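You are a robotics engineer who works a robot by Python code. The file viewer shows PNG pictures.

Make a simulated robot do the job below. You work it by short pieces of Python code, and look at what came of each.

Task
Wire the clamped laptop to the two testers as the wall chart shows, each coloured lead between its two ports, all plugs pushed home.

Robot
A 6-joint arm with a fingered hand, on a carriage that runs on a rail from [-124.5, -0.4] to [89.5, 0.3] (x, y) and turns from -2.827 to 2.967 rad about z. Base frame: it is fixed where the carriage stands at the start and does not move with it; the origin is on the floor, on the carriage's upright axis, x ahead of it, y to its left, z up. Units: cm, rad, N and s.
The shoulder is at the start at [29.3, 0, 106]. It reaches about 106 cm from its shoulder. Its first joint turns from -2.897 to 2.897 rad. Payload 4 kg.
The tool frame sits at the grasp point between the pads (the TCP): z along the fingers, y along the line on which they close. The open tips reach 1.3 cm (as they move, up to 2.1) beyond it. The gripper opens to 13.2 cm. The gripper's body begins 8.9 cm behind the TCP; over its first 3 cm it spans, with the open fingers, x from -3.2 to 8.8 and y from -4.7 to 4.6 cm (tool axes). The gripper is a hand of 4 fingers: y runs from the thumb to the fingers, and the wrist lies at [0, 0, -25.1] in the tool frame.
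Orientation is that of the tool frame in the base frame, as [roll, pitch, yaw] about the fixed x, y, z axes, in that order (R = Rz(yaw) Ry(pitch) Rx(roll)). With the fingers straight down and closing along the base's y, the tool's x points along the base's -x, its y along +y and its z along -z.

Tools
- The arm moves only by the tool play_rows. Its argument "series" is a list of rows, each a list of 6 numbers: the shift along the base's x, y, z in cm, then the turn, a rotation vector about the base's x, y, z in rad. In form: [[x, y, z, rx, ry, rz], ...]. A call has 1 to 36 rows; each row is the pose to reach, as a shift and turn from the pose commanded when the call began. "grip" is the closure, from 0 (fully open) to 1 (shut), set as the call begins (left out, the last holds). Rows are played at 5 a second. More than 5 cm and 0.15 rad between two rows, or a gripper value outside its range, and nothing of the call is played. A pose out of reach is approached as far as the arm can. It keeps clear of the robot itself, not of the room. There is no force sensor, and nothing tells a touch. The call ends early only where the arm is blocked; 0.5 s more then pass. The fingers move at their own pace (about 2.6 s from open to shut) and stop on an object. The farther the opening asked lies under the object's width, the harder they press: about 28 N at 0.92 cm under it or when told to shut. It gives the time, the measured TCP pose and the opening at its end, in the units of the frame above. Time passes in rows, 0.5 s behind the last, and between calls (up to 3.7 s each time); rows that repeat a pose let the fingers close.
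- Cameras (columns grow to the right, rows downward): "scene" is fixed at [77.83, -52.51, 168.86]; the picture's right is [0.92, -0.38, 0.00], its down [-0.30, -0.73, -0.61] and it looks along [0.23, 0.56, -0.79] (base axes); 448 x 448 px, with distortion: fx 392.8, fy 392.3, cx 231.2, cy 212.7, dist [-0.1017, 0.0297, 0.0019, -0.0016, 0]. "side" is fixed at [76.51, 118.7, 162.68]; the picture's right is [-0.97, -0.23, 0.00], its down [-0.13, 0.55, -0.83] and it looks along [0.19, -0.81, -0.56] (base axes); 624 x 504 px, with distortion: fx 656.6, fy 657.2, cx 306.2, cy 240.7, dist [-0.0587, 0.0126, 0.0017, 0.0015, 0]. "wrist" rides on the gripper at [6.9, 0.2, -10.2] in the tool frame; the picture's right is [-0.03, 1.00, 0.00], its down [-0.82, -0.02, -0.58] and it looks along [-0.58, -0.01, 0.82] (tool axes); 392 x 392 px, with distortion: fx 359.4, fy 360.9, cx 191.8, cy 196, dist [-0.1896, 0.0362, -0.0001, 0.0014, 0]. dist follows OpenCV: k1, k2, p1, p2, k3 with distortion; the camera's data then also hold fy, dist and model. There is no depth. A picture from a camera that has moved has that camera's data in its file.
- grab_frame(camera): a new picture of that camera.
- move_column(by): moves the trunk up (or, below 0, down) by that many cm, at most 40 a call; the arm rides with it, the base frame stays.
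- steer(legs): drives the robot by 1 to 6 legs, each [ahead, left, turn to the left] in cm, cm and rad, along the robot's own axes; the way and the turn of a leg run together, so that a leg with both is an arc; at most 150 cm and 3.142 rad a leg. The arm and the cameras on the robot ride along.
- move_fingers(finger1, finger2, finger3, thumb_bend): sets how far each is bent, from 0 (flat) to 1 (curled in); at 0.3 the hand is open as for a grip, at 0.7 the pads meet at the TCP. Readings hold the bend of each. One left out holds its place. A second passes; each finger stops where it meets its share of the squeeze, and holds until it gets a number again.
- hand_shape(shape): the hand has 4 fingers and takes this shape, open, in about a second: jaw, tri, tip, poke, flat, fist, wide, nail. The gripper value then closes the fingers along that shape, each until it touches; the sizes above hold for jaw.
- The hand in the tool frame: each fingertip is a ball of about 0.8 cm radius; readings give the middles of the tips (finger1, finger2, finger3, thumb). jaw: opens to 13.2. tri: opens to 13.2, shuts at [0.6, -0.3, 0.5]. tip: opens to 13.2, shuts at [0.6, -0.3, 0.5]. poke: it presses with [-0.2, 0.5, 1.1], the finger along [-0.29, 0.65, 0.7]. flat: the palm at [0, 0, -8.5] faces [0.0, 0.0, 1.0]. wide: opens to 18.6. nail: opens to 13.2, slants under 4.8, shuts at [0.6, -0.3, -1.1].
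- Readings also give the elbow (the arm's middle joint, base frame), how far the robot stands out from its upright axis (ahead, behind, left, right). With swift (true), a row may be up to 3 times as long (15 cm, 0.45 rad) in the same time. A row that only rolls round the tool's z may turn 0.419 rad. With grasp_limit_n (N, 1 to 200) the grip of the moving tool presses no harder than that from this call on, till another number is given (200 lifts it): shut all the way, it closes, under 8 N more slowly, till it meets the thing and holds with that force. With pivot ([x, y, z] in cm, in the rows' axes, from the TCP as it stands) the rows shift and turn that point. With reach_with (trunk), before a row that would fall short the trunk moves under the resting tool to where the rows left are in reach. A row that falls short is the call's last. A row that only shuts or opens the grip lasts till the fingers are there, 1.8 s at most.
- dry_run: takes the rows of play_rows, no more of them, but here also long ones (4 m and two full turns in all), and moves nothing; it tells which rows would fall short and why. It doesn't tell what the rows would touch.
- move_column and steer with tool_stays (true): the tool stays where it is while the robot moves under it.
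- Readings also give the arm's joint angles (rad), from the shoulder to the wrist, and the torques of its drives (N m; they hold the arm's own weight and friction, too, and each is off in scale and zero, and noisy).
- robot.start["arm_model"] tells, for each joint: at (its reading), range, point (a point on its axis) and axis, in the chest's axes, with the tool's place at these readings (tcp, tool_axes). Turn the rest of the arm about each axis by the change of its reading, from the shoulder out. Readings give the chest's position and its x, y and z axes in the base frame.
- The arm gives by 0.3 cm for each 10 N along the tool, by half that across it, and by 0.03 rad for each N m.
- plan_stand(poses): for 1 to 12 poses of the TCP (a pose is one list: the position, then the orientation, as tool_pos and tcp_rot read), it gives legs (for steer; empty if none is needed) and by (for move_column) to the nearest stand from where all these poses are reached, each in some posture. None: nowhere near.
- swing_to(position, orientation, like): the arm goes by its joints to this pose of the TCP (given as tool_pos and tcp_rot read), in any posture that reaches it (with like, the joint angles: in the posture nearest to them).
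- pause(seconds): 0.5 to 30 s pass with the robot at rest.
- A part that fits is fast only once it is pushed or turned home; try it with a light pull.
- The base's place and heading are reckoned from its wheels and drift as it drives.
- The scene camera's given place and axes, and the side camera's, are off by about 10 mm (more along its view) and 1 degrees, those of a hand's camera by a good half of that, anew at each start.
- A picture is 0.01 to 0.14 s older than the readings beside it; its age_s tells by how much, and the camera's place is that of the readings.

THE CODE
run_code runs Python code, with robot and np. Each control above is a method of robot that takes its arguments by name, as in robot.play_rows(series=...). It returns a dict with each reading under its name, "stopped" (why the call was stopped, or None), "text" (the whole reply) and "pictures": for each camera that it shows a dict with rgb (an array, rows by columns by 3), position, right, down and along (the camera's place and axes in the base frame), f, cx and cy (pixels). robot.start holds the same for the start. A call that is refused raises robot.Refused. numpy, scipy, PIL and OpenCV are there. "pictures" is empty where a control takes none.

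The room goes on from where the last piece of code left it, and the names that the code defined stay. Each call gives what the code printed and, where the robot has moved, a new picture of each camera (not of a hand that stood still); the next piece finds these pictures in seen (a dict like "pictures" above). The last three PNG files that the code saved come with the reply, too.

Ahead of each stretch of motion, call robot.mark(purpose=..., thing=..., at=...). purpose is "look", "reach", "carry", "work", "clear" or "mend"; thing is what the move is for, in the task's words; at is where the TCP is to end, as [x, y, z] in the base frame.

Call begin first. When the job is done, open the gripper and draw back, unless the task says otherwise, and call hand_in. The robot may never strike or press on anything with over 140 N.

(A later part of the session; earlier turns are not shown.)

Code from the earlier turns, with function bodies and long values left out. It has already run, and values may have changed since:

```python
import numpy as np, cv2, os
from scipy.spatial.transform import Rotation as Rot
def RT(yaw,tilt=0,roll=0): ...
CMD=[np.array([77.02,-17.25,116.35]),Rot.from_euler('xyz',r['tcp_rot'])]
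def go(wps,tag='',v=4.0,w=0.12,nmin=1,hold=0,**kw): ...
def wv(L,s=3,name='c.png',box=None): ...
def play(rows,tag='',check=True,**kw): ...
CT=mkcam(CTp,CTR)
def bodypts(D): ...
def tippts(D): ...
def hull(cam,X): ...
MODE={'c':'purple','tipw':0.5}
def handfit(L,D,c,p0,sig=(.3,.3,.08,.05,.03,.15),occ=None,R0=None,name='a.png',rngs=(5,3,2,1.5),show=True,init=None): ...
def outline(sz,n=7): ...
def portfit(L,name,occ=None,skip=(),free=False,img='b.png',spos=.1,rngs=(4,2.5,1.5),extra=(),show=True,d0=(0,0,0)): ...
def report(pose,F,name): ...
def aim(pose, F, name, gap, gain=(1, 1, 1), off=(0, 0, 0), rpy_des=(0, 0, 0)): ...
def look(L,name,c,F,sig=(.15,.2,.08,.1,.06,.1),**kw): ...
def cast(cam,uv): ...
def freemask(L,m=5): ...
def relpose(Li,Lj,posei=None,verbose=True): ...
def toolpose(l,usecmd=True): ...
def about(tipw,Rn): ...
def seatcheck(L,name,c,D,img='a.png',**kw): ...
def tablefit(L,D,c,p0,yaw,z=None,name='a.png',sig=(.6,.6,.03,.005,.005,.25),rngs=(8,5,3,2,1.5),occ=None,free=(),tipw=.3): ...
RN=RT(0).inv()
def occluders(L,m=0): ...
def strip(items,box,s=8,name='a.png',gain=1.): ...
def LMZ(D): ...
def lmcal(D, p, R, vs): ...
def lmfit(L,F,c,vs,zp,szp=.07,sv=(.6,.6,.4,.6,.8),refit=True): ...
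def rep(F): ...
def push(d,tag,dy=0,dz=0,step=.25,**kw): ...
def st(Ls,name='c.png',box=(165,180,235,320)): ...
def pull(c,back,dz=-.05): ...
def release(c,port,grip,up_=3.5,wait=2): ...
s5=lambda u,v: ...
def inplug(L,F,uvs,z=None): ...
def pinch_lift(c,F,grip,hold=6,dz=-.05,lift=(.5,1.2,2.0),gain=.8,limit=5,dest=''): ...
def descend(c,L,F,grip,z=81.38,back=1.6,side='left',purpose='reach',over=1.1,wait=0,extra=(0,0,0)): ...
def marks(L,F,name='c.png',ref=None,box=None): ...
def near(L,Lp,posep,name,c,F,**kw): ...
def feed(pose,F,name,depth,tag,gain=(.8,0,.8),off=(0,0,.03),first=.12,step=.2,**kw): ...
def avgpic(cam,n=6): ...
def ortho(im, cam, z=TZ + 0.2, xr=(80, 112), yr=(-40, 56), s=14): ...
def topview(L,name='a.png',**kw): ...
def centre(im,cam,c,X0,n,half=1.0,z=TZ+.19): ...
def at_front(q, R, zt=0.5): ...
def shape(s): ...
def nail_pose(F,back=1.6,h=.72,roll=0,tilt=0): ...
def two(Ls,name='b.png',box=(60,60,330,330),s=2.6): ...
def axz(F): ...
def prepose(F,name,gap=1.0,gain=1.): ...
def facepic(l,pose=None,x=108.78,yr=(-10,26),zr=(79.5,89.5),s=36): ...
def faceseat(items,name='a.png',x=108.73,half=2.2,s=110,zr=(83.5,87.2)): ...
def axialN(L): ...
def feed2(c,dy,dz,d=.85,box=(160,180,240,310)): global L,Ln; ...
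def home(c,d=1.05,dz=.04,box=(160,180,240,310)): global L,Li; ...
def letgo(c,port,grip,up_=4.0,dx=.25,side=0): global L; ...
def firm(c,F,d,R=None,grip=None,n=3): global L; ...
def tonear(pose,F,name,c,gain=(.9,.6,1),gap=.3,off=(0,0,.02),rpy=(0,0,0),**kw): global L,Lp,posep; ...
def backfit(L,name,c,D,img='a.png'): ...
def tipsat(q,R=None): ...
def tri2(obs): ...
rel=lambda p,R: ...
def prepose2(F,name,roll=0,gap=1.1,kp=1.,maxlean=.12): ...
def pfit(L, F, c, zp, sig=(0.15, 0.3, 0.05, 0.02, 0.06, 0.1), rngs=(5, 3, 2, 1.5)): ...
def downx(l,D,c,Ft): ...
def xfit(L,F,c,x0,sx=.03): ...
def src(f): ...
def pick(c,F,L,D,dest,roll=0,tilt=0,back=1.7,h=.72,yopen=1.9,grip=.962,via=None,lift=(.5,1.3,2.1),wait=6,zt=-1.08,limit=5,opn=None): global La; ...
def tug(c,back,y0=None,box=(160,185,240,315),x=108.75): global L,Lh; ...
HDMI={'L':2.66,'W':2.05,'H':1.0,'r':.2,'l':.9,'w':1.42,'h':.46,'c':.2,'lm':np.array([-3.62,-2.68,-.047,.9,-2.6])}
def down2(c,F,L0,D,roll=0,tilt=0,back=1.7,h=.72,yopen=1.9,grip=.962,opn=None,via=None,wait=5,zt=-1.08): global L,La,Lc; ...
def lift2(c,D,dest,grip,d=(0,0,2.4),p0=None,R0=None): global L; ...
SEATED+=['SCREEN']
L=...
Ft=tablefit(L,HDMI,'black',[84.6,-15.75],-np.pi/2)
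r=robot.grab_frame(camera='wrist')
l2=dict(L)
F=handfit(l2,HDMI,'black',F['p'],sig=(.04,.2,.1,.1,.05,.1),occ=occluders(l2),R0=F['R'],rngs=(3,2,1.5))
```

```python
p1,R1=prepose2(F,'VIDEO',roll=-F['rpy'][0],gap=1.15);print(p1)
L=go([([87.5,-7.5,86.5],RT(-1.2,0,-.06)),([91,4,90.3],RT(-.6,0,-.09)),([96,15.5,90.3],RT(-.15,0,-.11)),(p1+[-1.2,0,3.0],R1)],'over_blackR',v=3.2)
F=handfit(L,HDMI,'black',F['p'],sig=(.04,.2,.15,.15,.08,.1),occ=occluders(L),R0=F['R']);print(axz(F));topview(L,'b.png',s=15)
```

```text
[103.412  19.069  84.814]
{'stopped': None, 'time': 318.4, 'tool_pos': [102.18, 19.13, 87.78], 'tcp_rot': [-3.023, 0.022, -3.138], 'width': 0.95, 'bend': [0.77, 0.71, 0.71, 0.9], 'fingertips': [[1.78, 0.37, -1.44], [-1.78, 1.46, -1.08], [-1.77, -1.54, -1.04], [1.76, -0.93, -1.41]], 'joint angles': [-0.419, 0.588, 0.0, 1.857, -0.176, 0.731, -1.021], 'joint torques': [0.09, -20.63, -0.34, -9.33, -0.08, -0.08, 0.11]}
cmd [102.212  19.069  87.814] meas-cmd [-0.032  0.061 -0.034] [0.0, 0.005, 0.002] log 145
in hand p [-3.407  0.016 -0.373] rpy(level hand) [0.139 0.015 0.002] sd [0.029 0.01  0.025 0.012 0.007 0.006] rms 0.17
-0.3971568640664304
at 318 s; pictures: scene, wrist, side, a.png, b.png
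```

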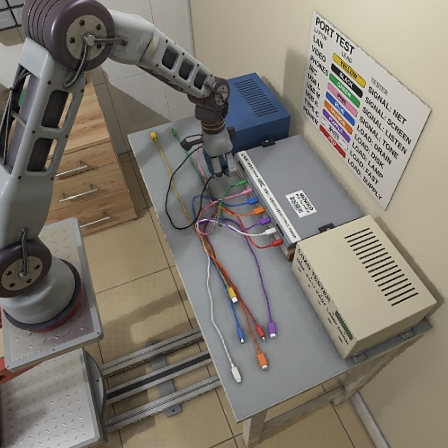

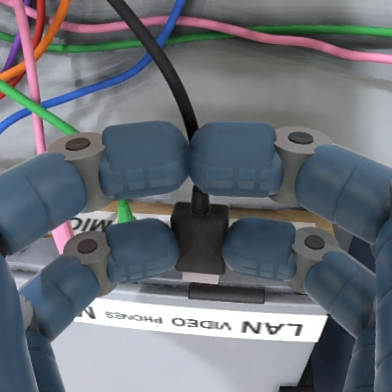

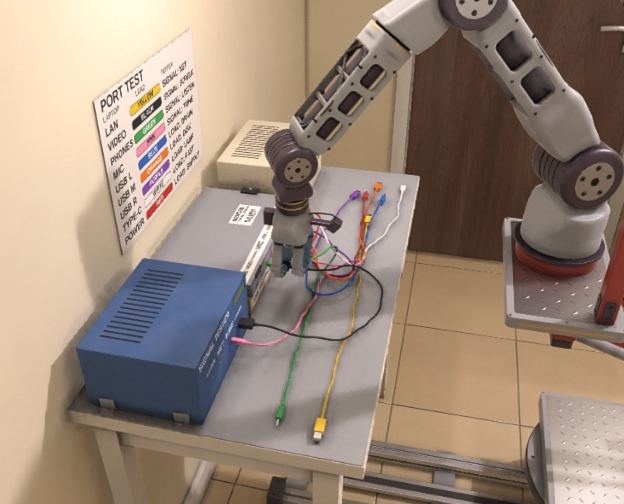

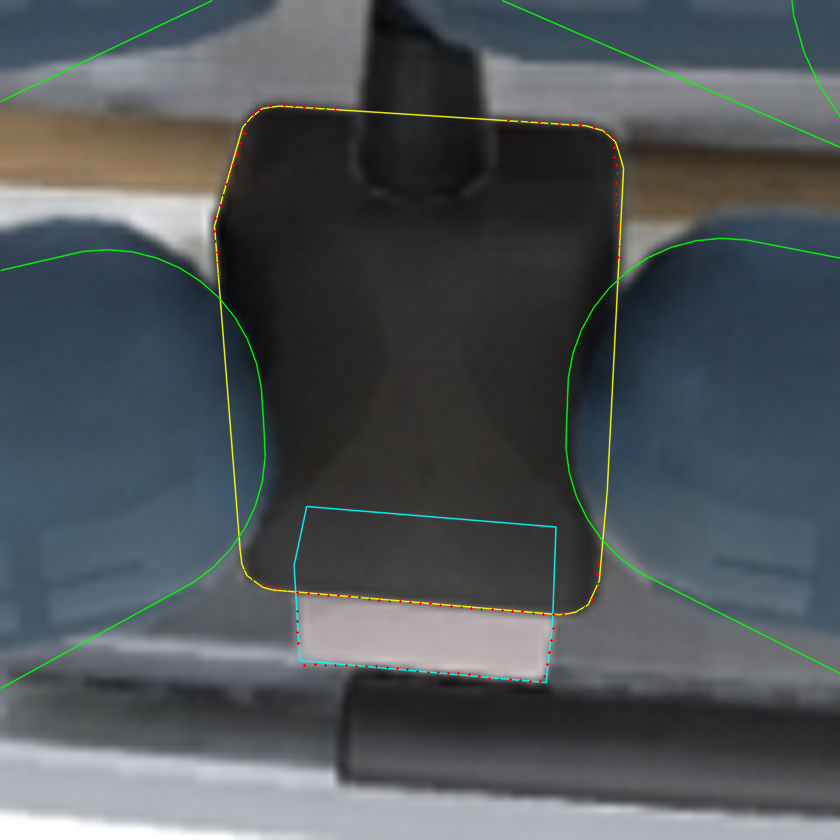

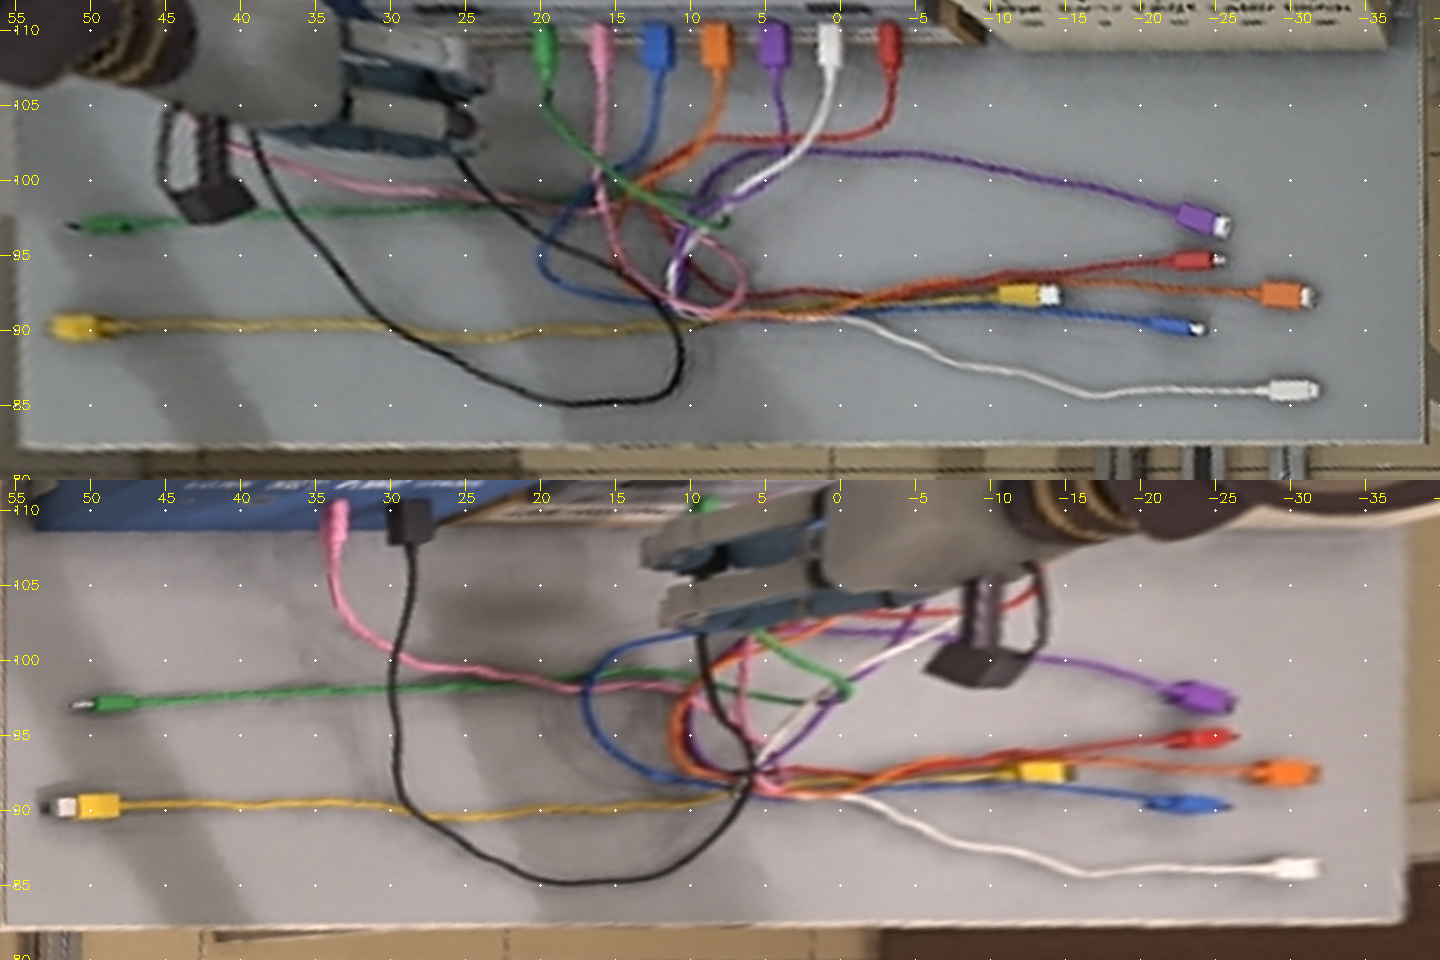

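```python
p1,R1=prepose2(F,'VIDEO',roll=-F['rpy'][0],gap=1.1)
L=go([(p1+[-.35,0,.9],R1),(p1,R1)],'pre_blackR',v=1.3);MODE['tipw']=.15
pose,F=look(L,'VIDEO','black',F,sig=(.03,.2,.1,.05,.05,.1),skip=SEATED);wv(L)
```

```text
{'stopped': None, 'time': 319.9, 'tool_pos': [103.35, 19.04, 84.88], 'tcp_rot': [-3.007, 0.019, -3.137], 'width': 0.96, 'bend': [0.77, 0.71, 0.71, 0.9], 'fingertips': [[1.78, 0.37, -1.44], [-1.78, 1.46, -1.08], [-1.77, -1.54, -1.04], [1.84, -1.01, -1.31]], 'joint angles': [-0.415, 0.66, 0.0, 1.819, -0.199, 0.71, -1.005], 'joint torques': [-0.21, -21.04, -0.37, -8.64, -0.1, -0.08, 0.08]}
cmd [103.439  19.081  84.851] meas-cmd [-0.089 -0.041  0.029] [0.005, -0.004, 0.004] log 146
in hand p [-3.414  0.015 -0.359] rpy(level hand) [0.137 0.013 0.002] sd [0.026 0.017 0.023 0.016 0.012 0.009] rms 0.14
port fit: tool [103.387  19.097  84.891] shift [ 0.001 -0.016 -0.044] sd [0.052 0.014 0.041] rot [ 0.001  0.    -0.001] dsize [-0.002 -0.003] n 34 rms 0.26
tip - port [-1.146  0.028  0.071] plug rpy [ 0.004 -0.005  0.004] body front - face -1.94
at 320 s; pictures: scene, wrist, side, a.png, b.png, c.png
```

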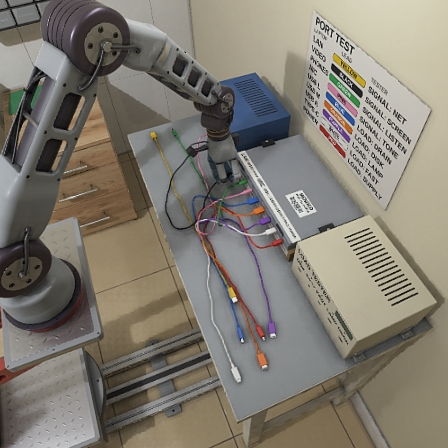

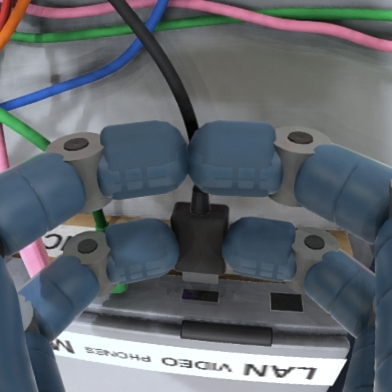

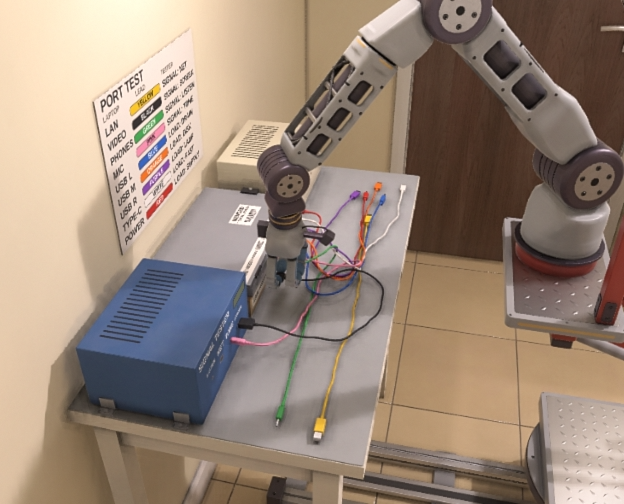

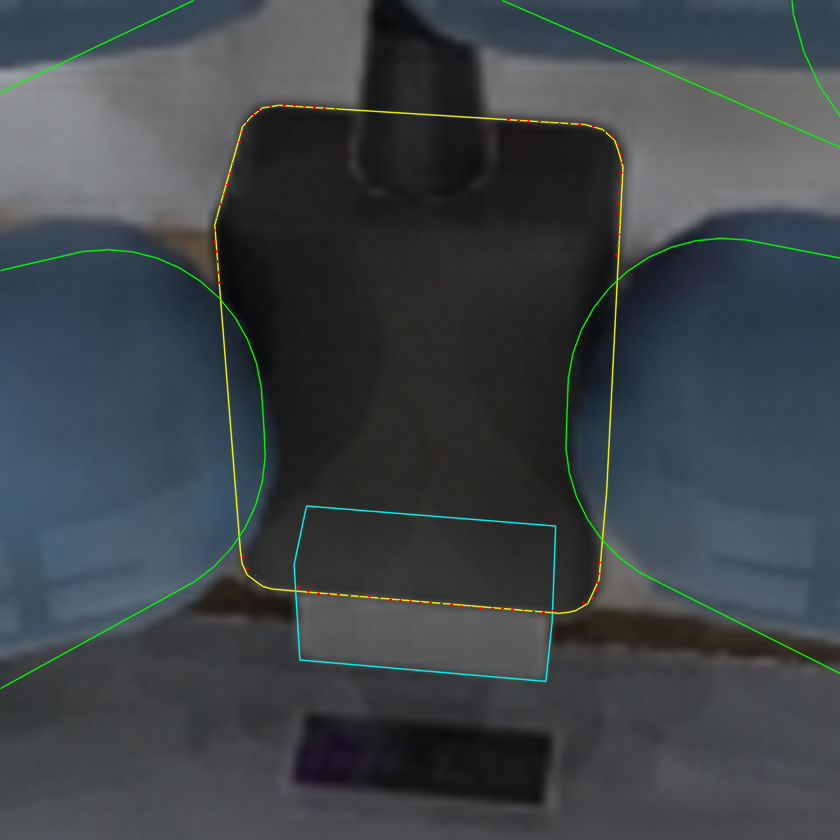

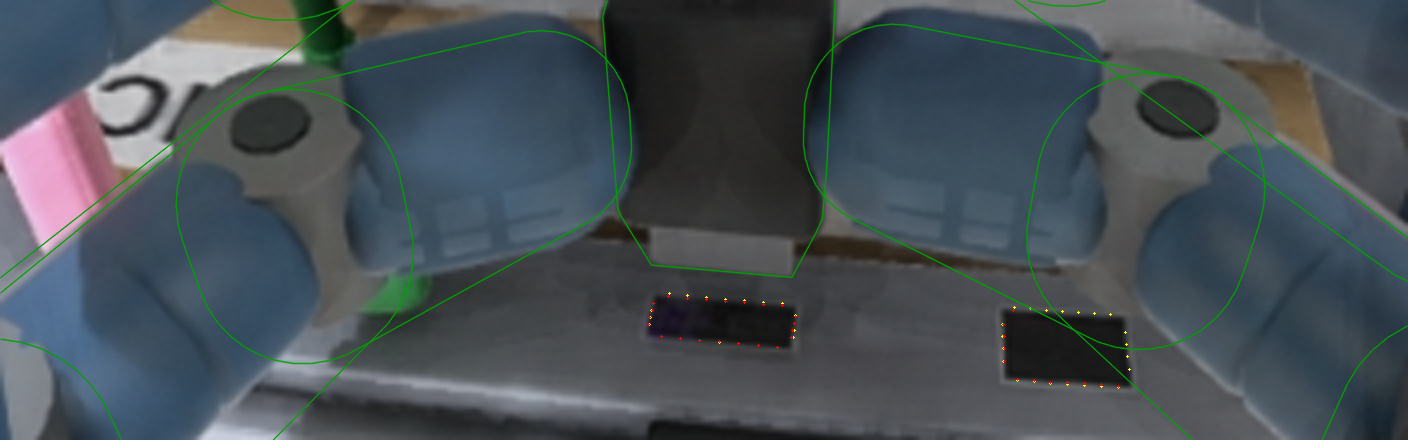

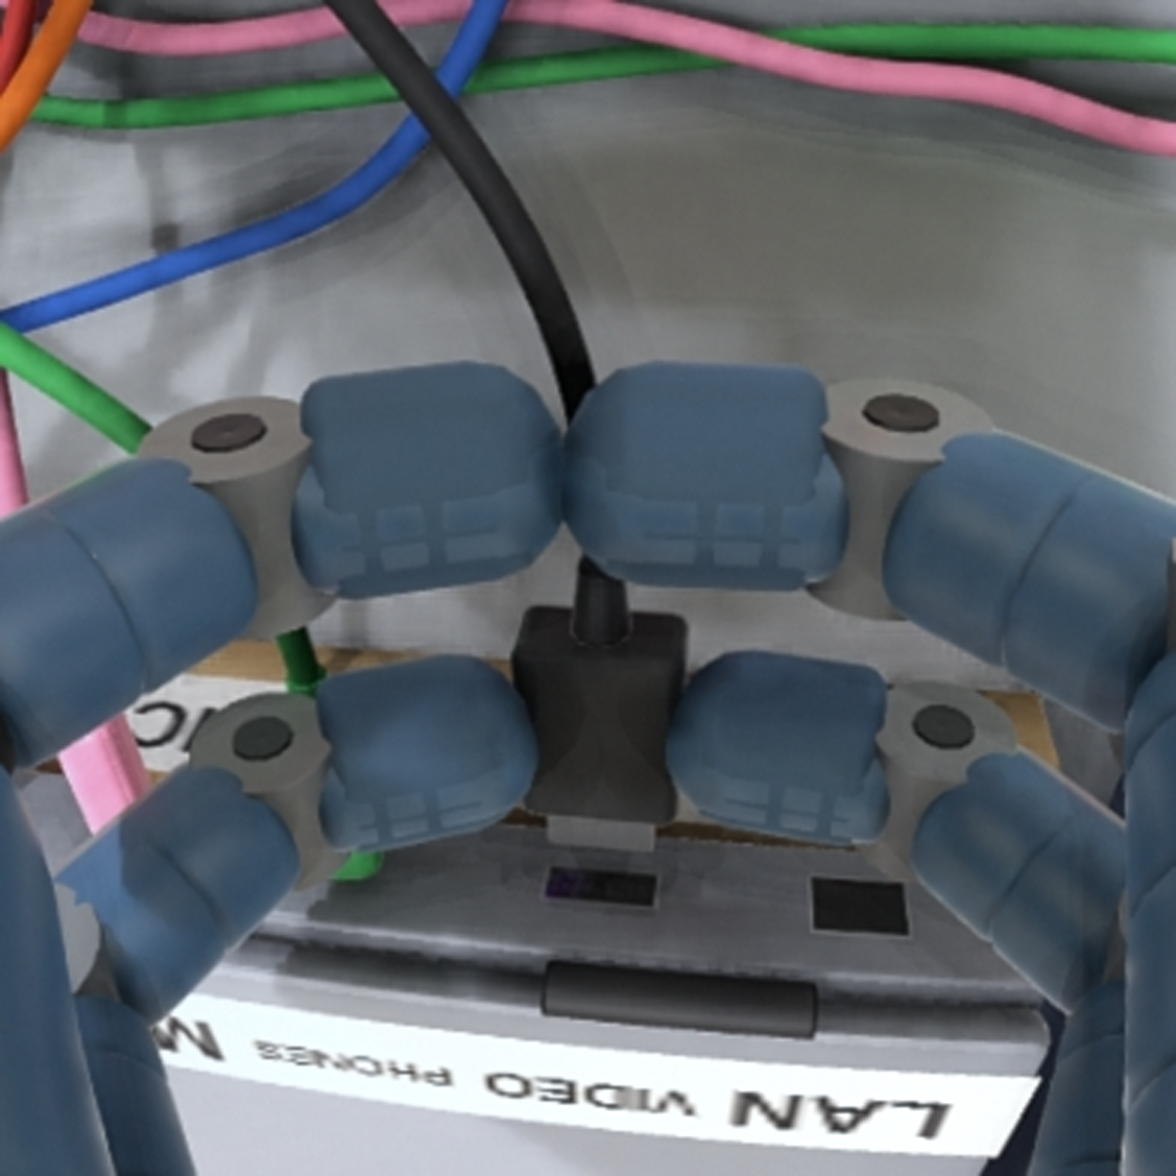

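```python
pose,F=tonear(pose,F,'VIDEO','black',gain=(.7,.5,.7),gap=.25,off=(0,0,.0),skip=SEATED)
```

```text
{'stopped': None, 'time': 321.0, 'tool_pos': [104.21, 19.03, 84.91], 'tcp_rot': [-3.003, 0.014, 3.141], 'width': 0.87, 'bend': [0.77, 0.71, 0.71, 0.89], 'fingertips': [[1.78, 0.37, -1.44], [-1.78, 1.46, -1.08], [-1.77, -1.54, -1.04], [1.84, -1.01, -1.31]], 'joint angles': [-0.41, 0.677, 0.0, 1.789, -0.201, 0.728, -1.005], 'joint torques': [0.32, -21.68, -0.26, -9.52, 0.01, -0.03, 0.03]}
cmd [104.334  19.065  84.791] meas-cmd [-0.124 -0.035  0.119] [0.003, -0.001, 0.002] log 147
in hand p [-3.422 -0.009 -0.351] rpy(level hand) [ 0.124  0.015 -0.009] sd [0.024 0.025 0.02  0.02  0.012 0.012] rms 0.19
pic move [ 0.901  0.002 -0.175] [-0.008  0.    -0.01 ] | read move [ 0.824 -0.059 -0.105] [-0.005  0.004 -0.005] n 1769 rms 0.67
tip - port [-0.238 -0.04  -0.11 ] plug rpy [-0.018 -0.005 -0.016] body front - face -1.03
port fit: tool [104.216  19.092  84.808] shift [ 0.006  0.037 -0.022] sd [0.07  0.015 0.057] rot [ 0.  0. -0.] dsize [-0.     0.001] n 17 rms 0.17
tip - port [-0.307 -0.028 -0.034] plug rpy [-0.014 -0.001 -0.011] body front - face -1.10
model marks [191.693 216.222 272.719 281.554 203.069]
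at 321 s; pictures: scene, wrist, side, a.png, b.png, c.png
```

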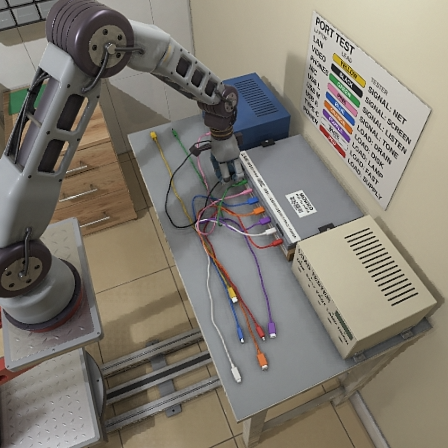

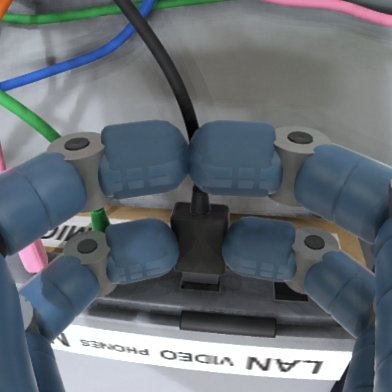

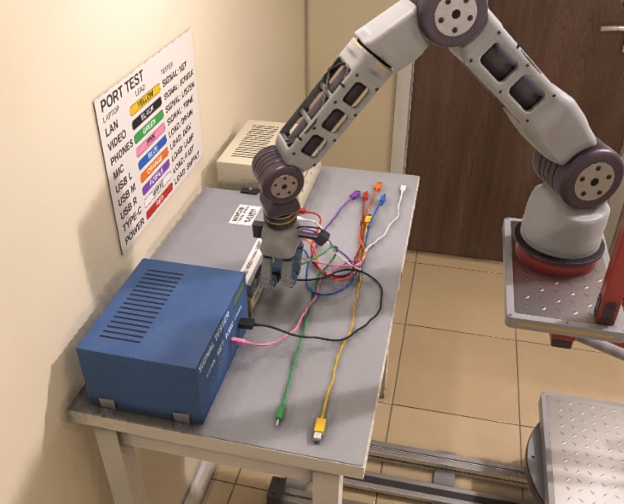

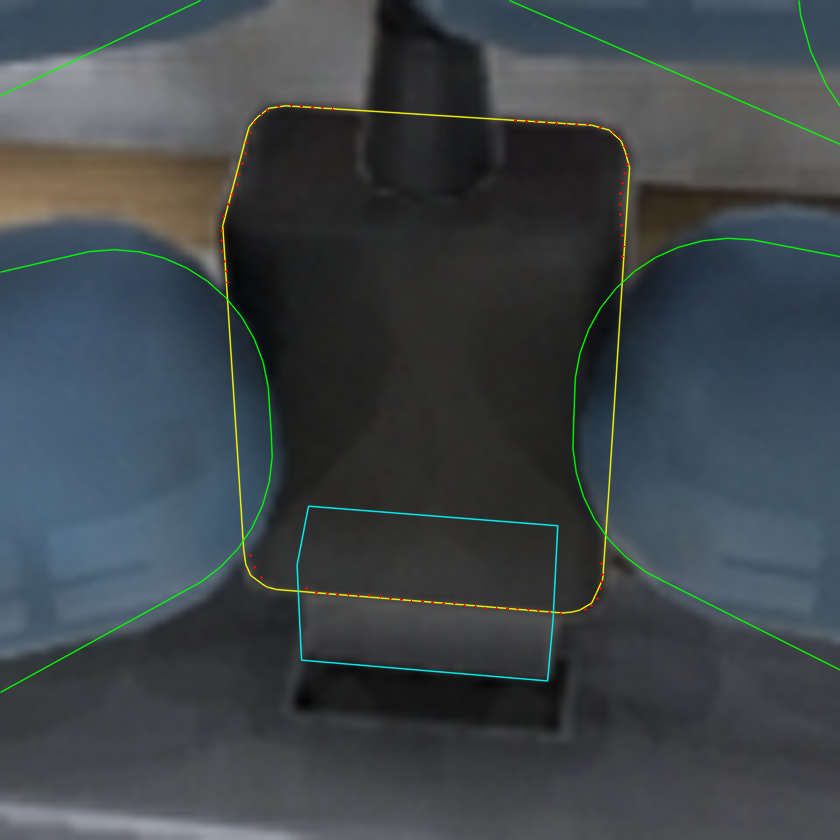

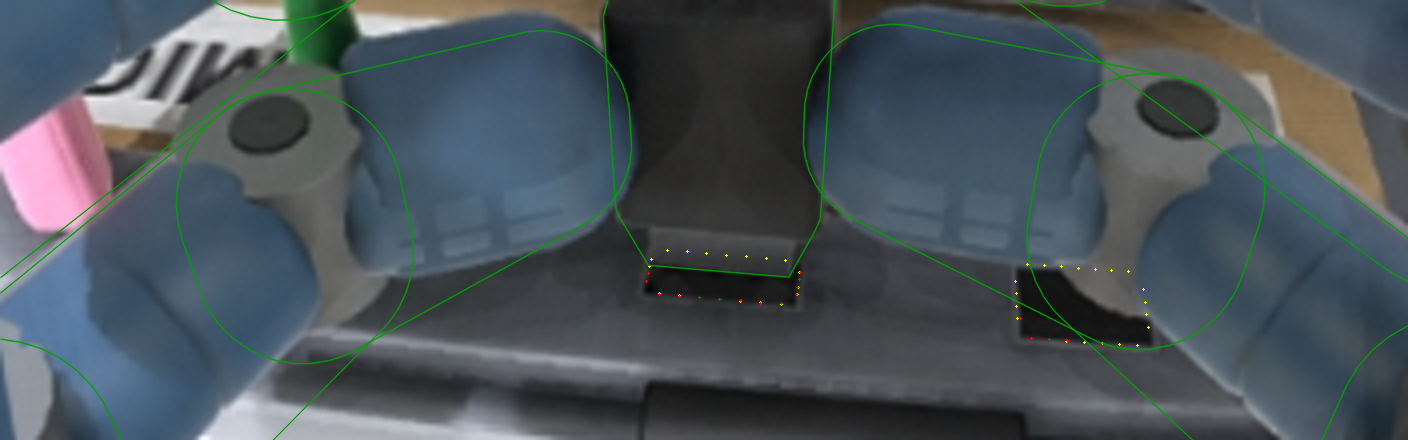

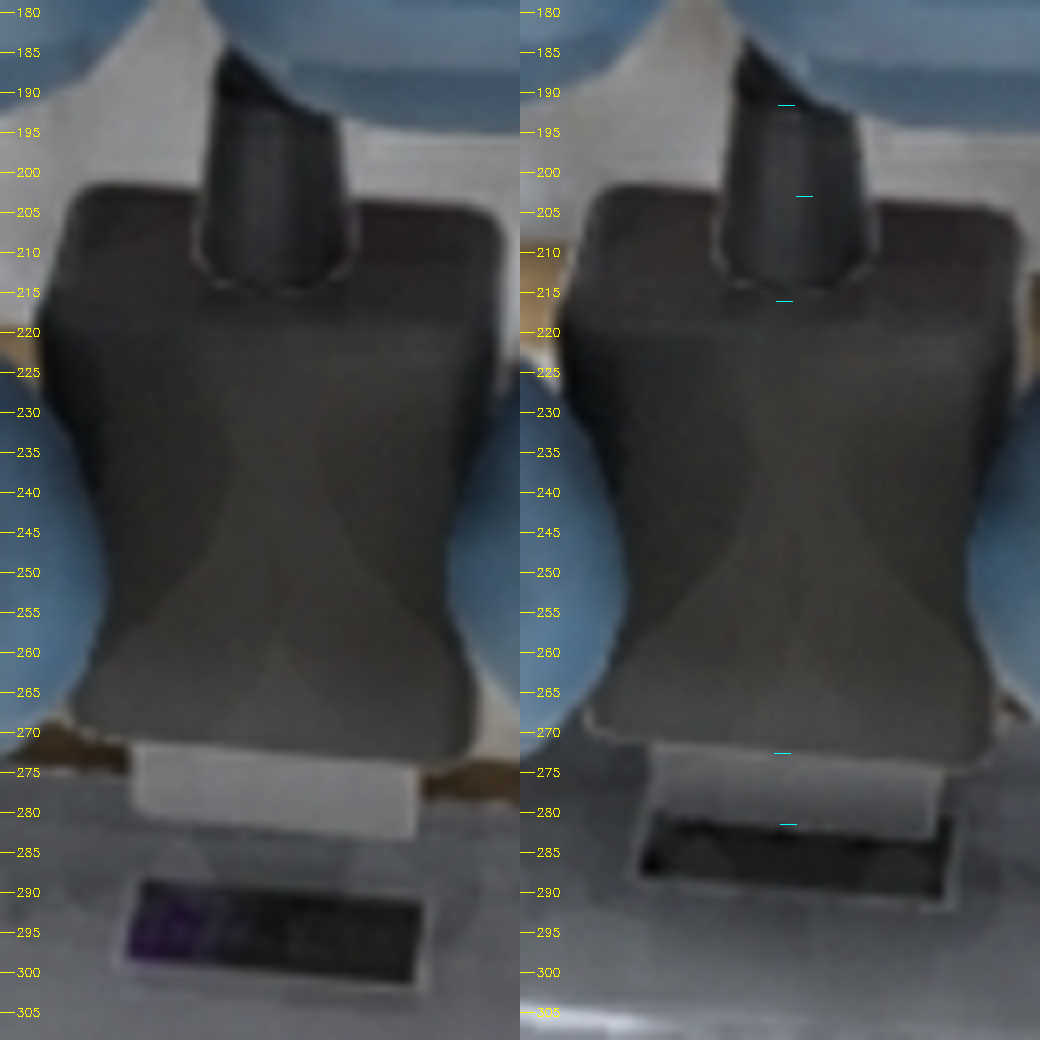

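```python
feed2('black',.02,.045,d=.78,box=(160,185,240,315))
```

```text
{'stopped': None, 'time': 322.5, 'tool_pos': [104.88, 19.19, 84.87], 'tcp_rot': [-3.003, 0.014, 3.141], 'width': 0.98, 'bend': [0.77, 0.72, 0.71, 0.9], 'fingertips': [[1.75, 0.38, -1.44], [-1.78, 1.46, -1.08], [-1.85, -1.58, -1.0], [1.73, -1.11, -1.35]], 'joint angles': [-0.407, 0.688, 0.0, 1.765, -0.197, 0.742, -1.014], 'joint torques': [0.44, -22.41, -0.06, -12.74, -0.38, -0.98, 0.11]}
cmd [105.114  19.085  84.856] meas-cmd [-0.234  0.105  0.014] [0.003, -0.001, 0.002] log 148
pic move [0.681 0.018 0.015] [ 0.007 -0.004  0.014] | read move [0.666 0.173 0.049] [-0.  0. -0.] n 1892 rms 0.72
N 3.828125
at 322 s; pictures: scene, wrist, side, c.png
```

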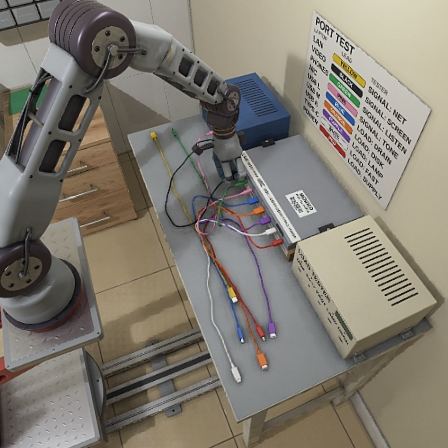

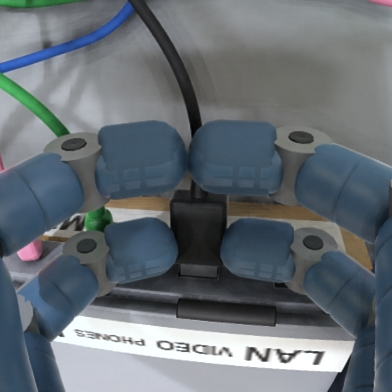

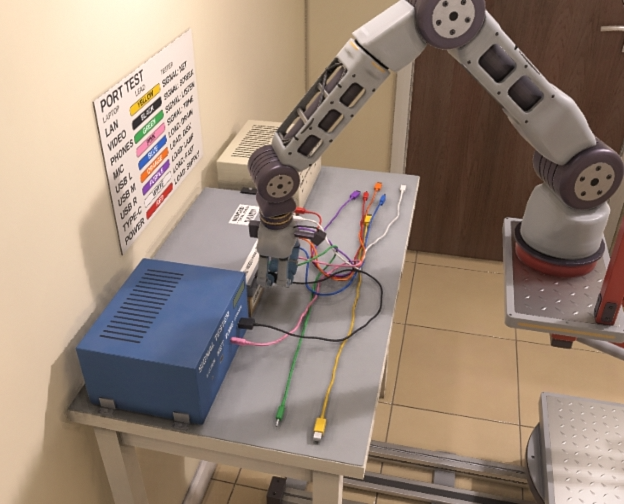

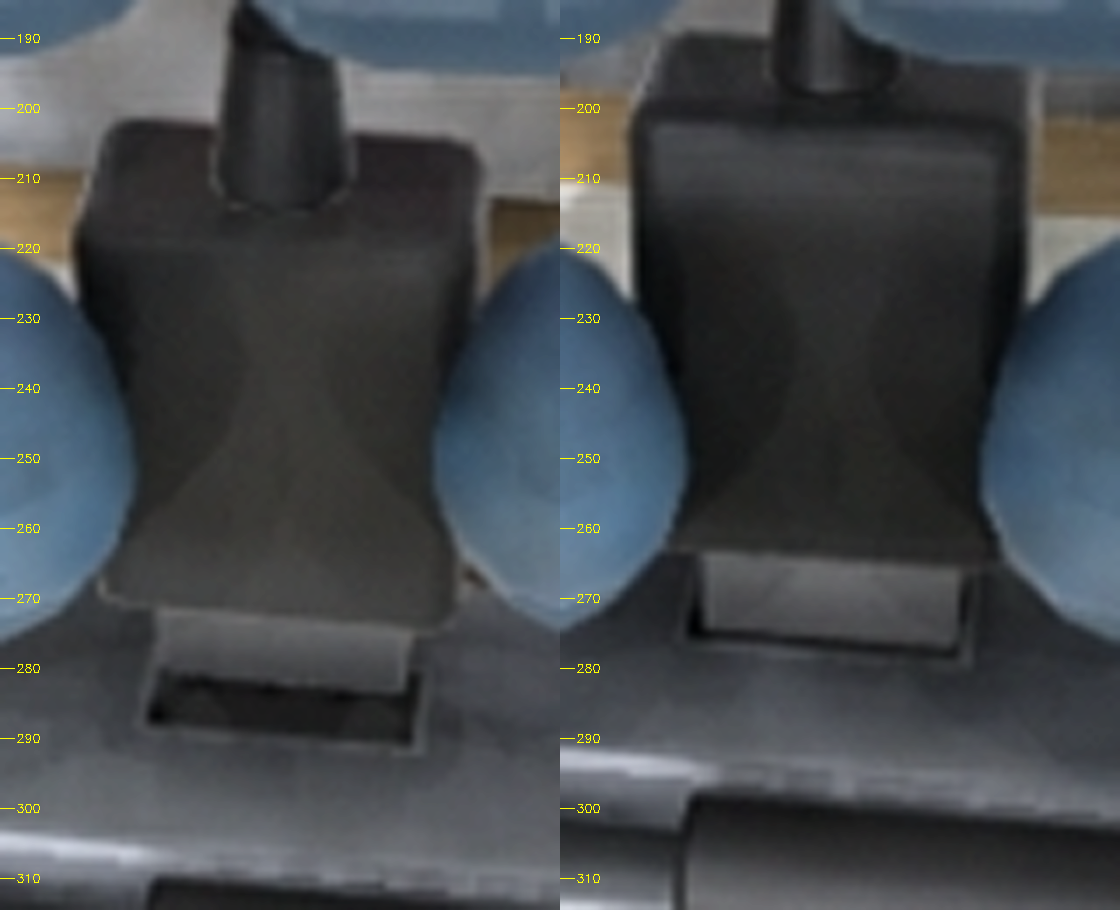

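```python
MODE['tipw']=.1
Fq=handfit(L,HDMI,'black',[-3.3,0,-.05],sig=(.3,.2,.3,.1,.25,.1),occ=occluders(L),R0=F['R']*Rot.from_euler('y',-.25),rngs=(6,4,2.5,1.5));print(axz(Fq))
th=hull(CT,Fq['R'].apply(np.vstack([tippts(HDMI),bodypts(HDMI)]))+Fq['p'])[0]
pq=portfit(L,'VIDEO',skip=SEATED,extra=[th]);report(pq,Fq,'VIDEO');wv(L,s=4,box=(70,110,330,330))
```

```text
in hand p [-3.173 -0.033 -0.259] rpy(level hand) [ 0.154 -0.176 -0.002] sd [0.038 0.024 0.054 0.033 0.038 0.015] rms 0.23
-0.01466443556261468
port fit: tool [104.877  19.228  84.88 ] shift [0. 0. 0.] sd [0.1 0.1 0.1] rot [0. 0. 0.] dsize [0. 0.] n 0 rms 0.00
tip - port [0.092 0.098 0.093] plug rpy [ 0.013 -0.189  0.023] body front - face -0.68
at 322 s; pictures: a.png, b.png, c.png
```

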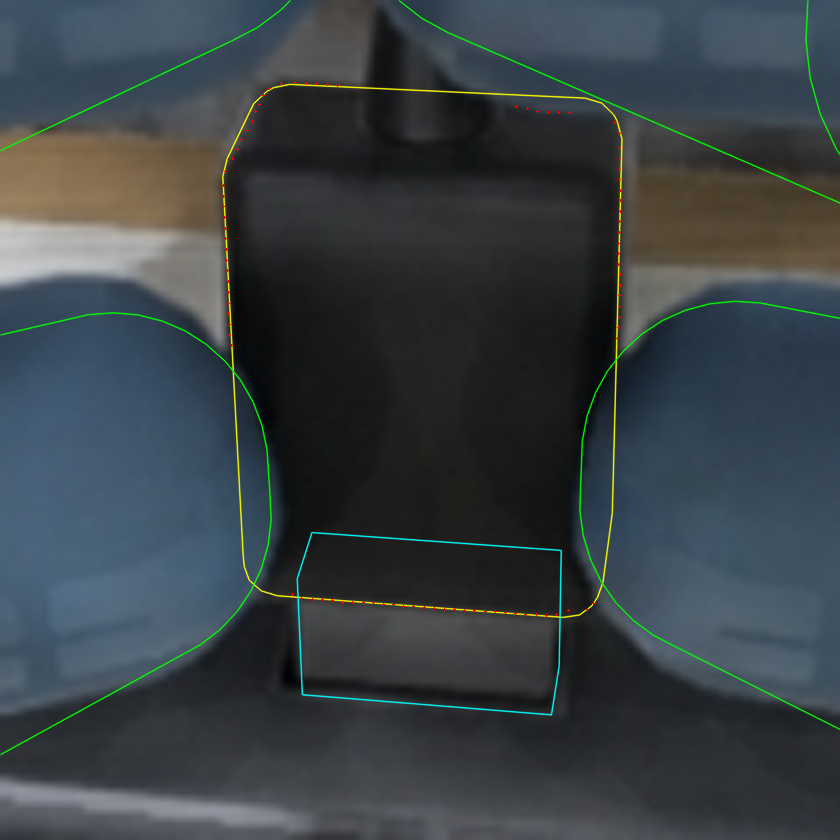

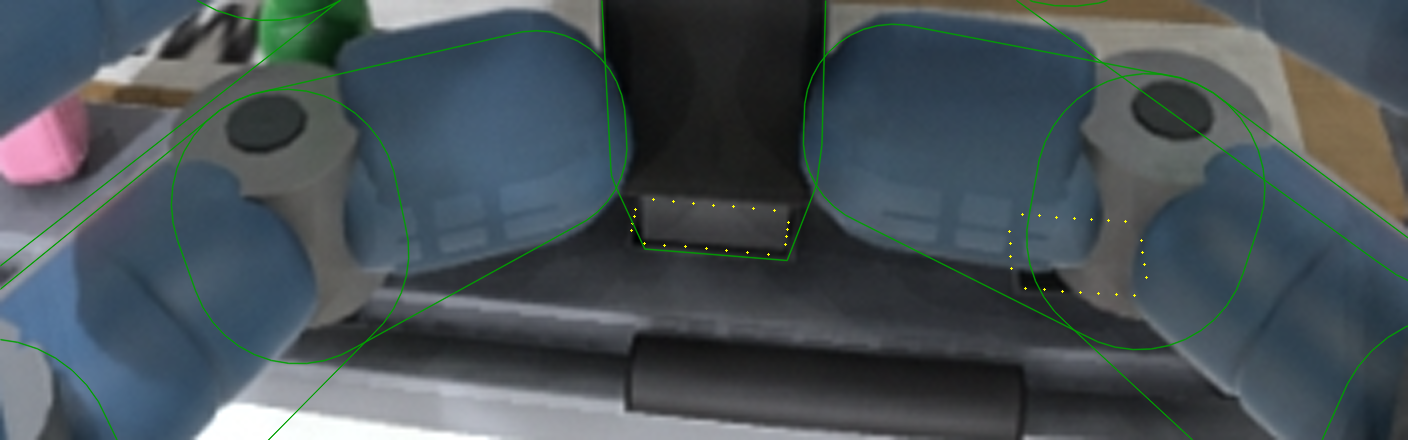

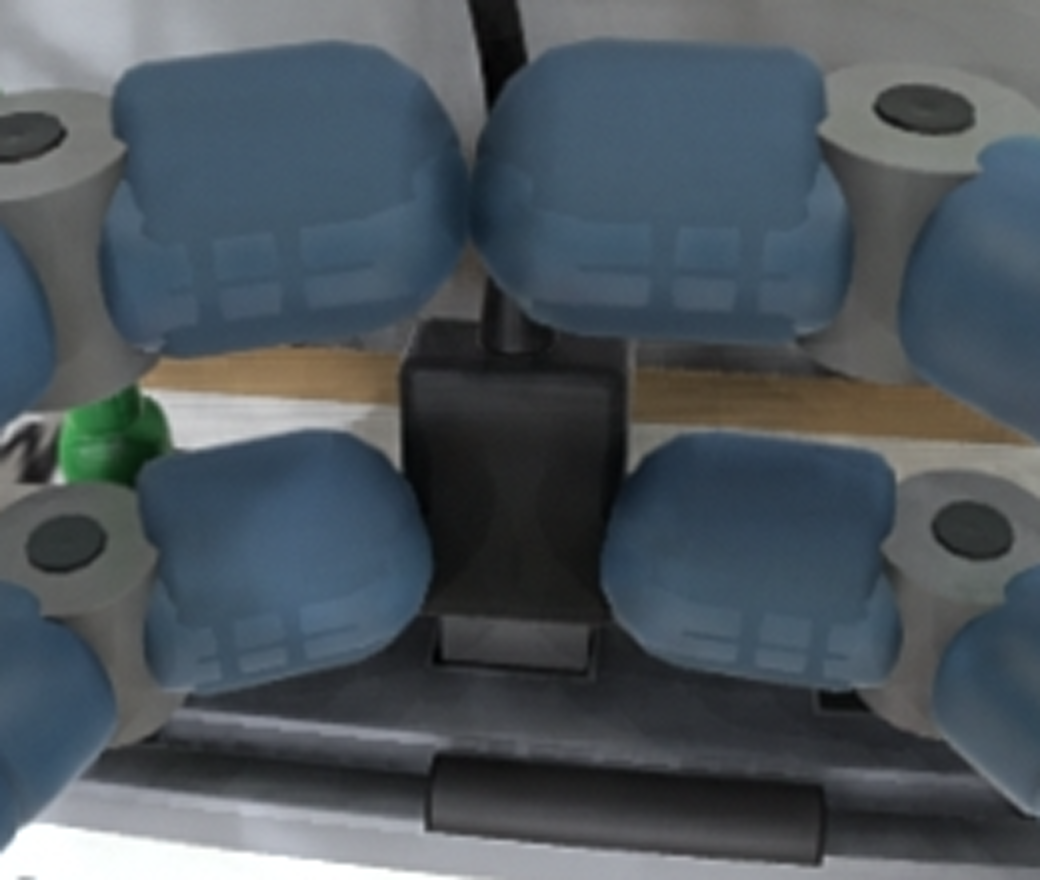

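```python
R=CMD[1];pe=np.array([103.2,24.3,80.72])
robot.mark(purpose='mend',thing='black plug slipped in the grip: set it down to grip it deeper',at=pe.tolist())
p0=CMD[0].copy()
rows=np.vstack([[[-.25,0,0,0,0,0],[-.6,.05,-.03,0,0,0]],[rel(np.array(q),R) for q in ([104.0,19.6,84.6],[103.5,20.8,84.1],[103.25,22.3,83.3],[103.2,23.5,82.4],[103.2,24.15,81.6],[103.2,24.3,81.05],pe)]])
L=play(rows,'setdown_black');MODE['tipw']=.3
Fq2=handfit(L,HDMI,'black',[-3.15,0,0.0],sig=(.3,.2,.3,.1,.25,.1),occ=occluders(L),R0=F['R'],rngs=(8,6,4,2.5,1.5));print(axz(Fq2));wv(L)
```

```text
{'stopped': None, 'time': 324.6, 'tool_pos': [103.12, 24.44, 80.9], 'tcp_rot': [-3.003, 0.016, 3.141], 'width': 0.98, 'bend': [0.77, 0.71, 0.71, 0.89], 'fingertips': [[1.8, 0.46, -1.53], [-1.78, 1.46, -1.08], [-1.8, -1.55, -0.97], [1.72, -1.0, -1.31]], 'joint angles': [-0.501, 0.768, 0.0, 1.745, -0.202, 0.693, -0.908], 'joint torques': [-0.22, -22.06, -0.09, -8.09, 0.08, 0.07, -0.04]}
cmd [103.2   24.3   80.72] meas-cmd [-0.08  0.14  0.18] [0.003, -0.003, 0.002] log 149
in hand p [-3.23  -0.001 -0.054] rpy(level hand) [ 0.061 -0.086  0.004] sd [0.051 0.049 0.043 0.025 0.023 0.022] rms 0.12
0.06893674026431015
at 325 s; pictures: scene, wrist, side, a.png, c.png
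```

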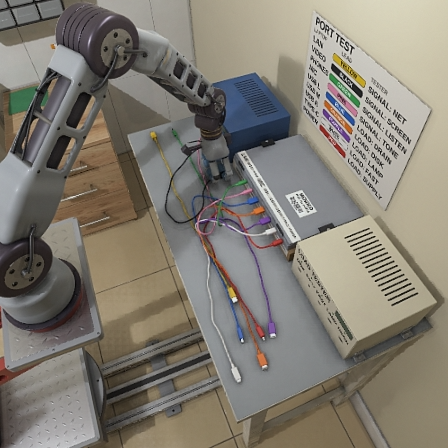

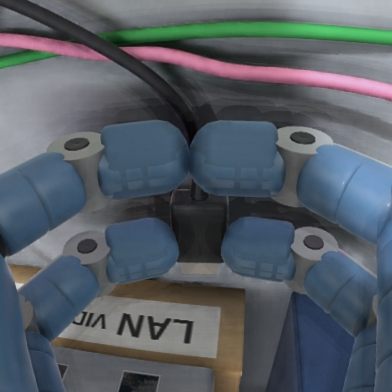

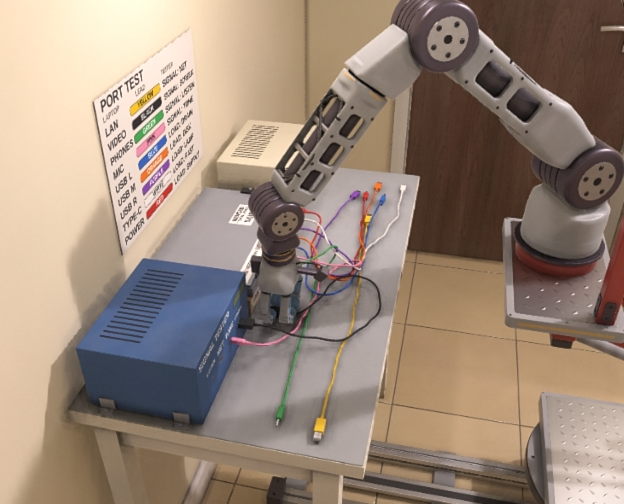

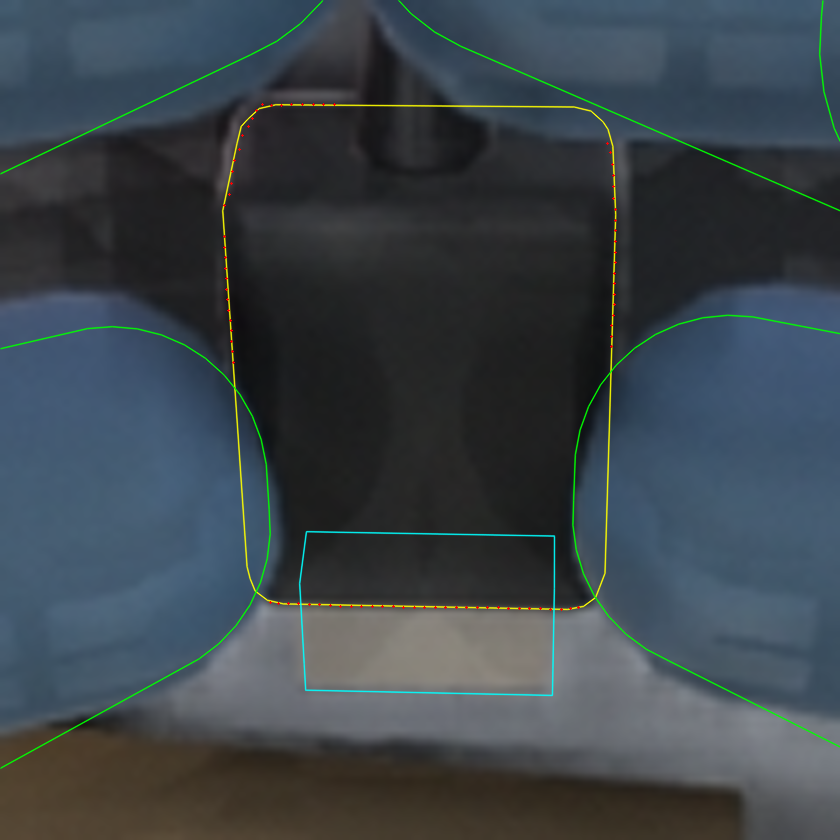

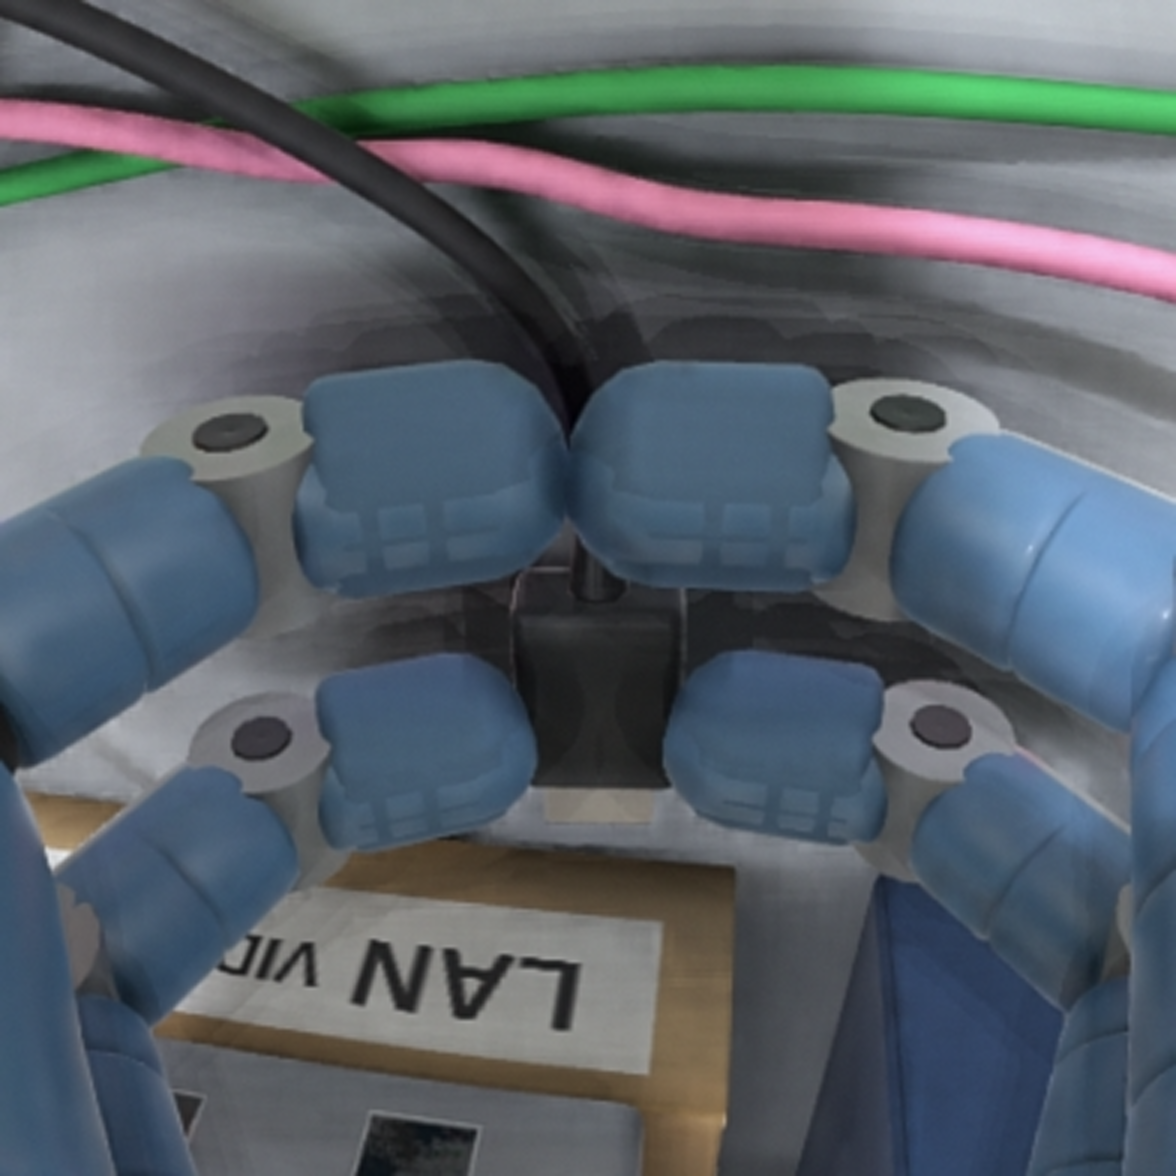

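```python
L=play([[0,0,0,0,0,0],[-.1,0,.0,0,0,0],[-.25,0,-.1,0,0,0]],'open_black',grip=.785,grasp_limit_n=200)
Ft=tablefit(L,HDMI,'black',[106.35,24.4],0,sig=(.4,.4,.03,.01,.01,.2));wv(L)
```

```text
{'stopped': None, 'time': 326.1, 'tool_pos': [102.84, 24.47, 80.66], 'tcp_rot': [-3.003, 0.016, 3.141], 'width': 2.75, 'bend': [0.67, 0.66, 0.66, 0.51], 'fingertips': [[1.8, 2.21, -1.13], [-1.73, 2.16, -1.09], [-1.72, -2.23, -1.0], [1.8, -2.22, -1.11]], 'joint angles': [-0.503, 0.766, 0.0, 1.752, -0.202, 0.686, -0.904], 'joint torques': [-0.03, -23.4, -0.3, -8.85, -0.12, -0.01, 0.03]}
cmd [102.95  24.3   80.62] meas-cmd [-0.11  0.17  0.04] [0.003, -0.003, 0.002] log 150
{'L': 2.67, 'W': 1.94, 'H': 1.06, 'r': 0.2, 'l': 0.79, 'w': 1.4, 'h': 0.45, 'c': 0.2, 't': 0.0} p [106.383  24.385  80.709] rpy [ 0.    -0.    -0.284] sd [0.044 0.031 0.03  0.01  0.01  0.036] rms 0.33
at 326 s; pictures: scene, wrist, side, a.png, c.png
```

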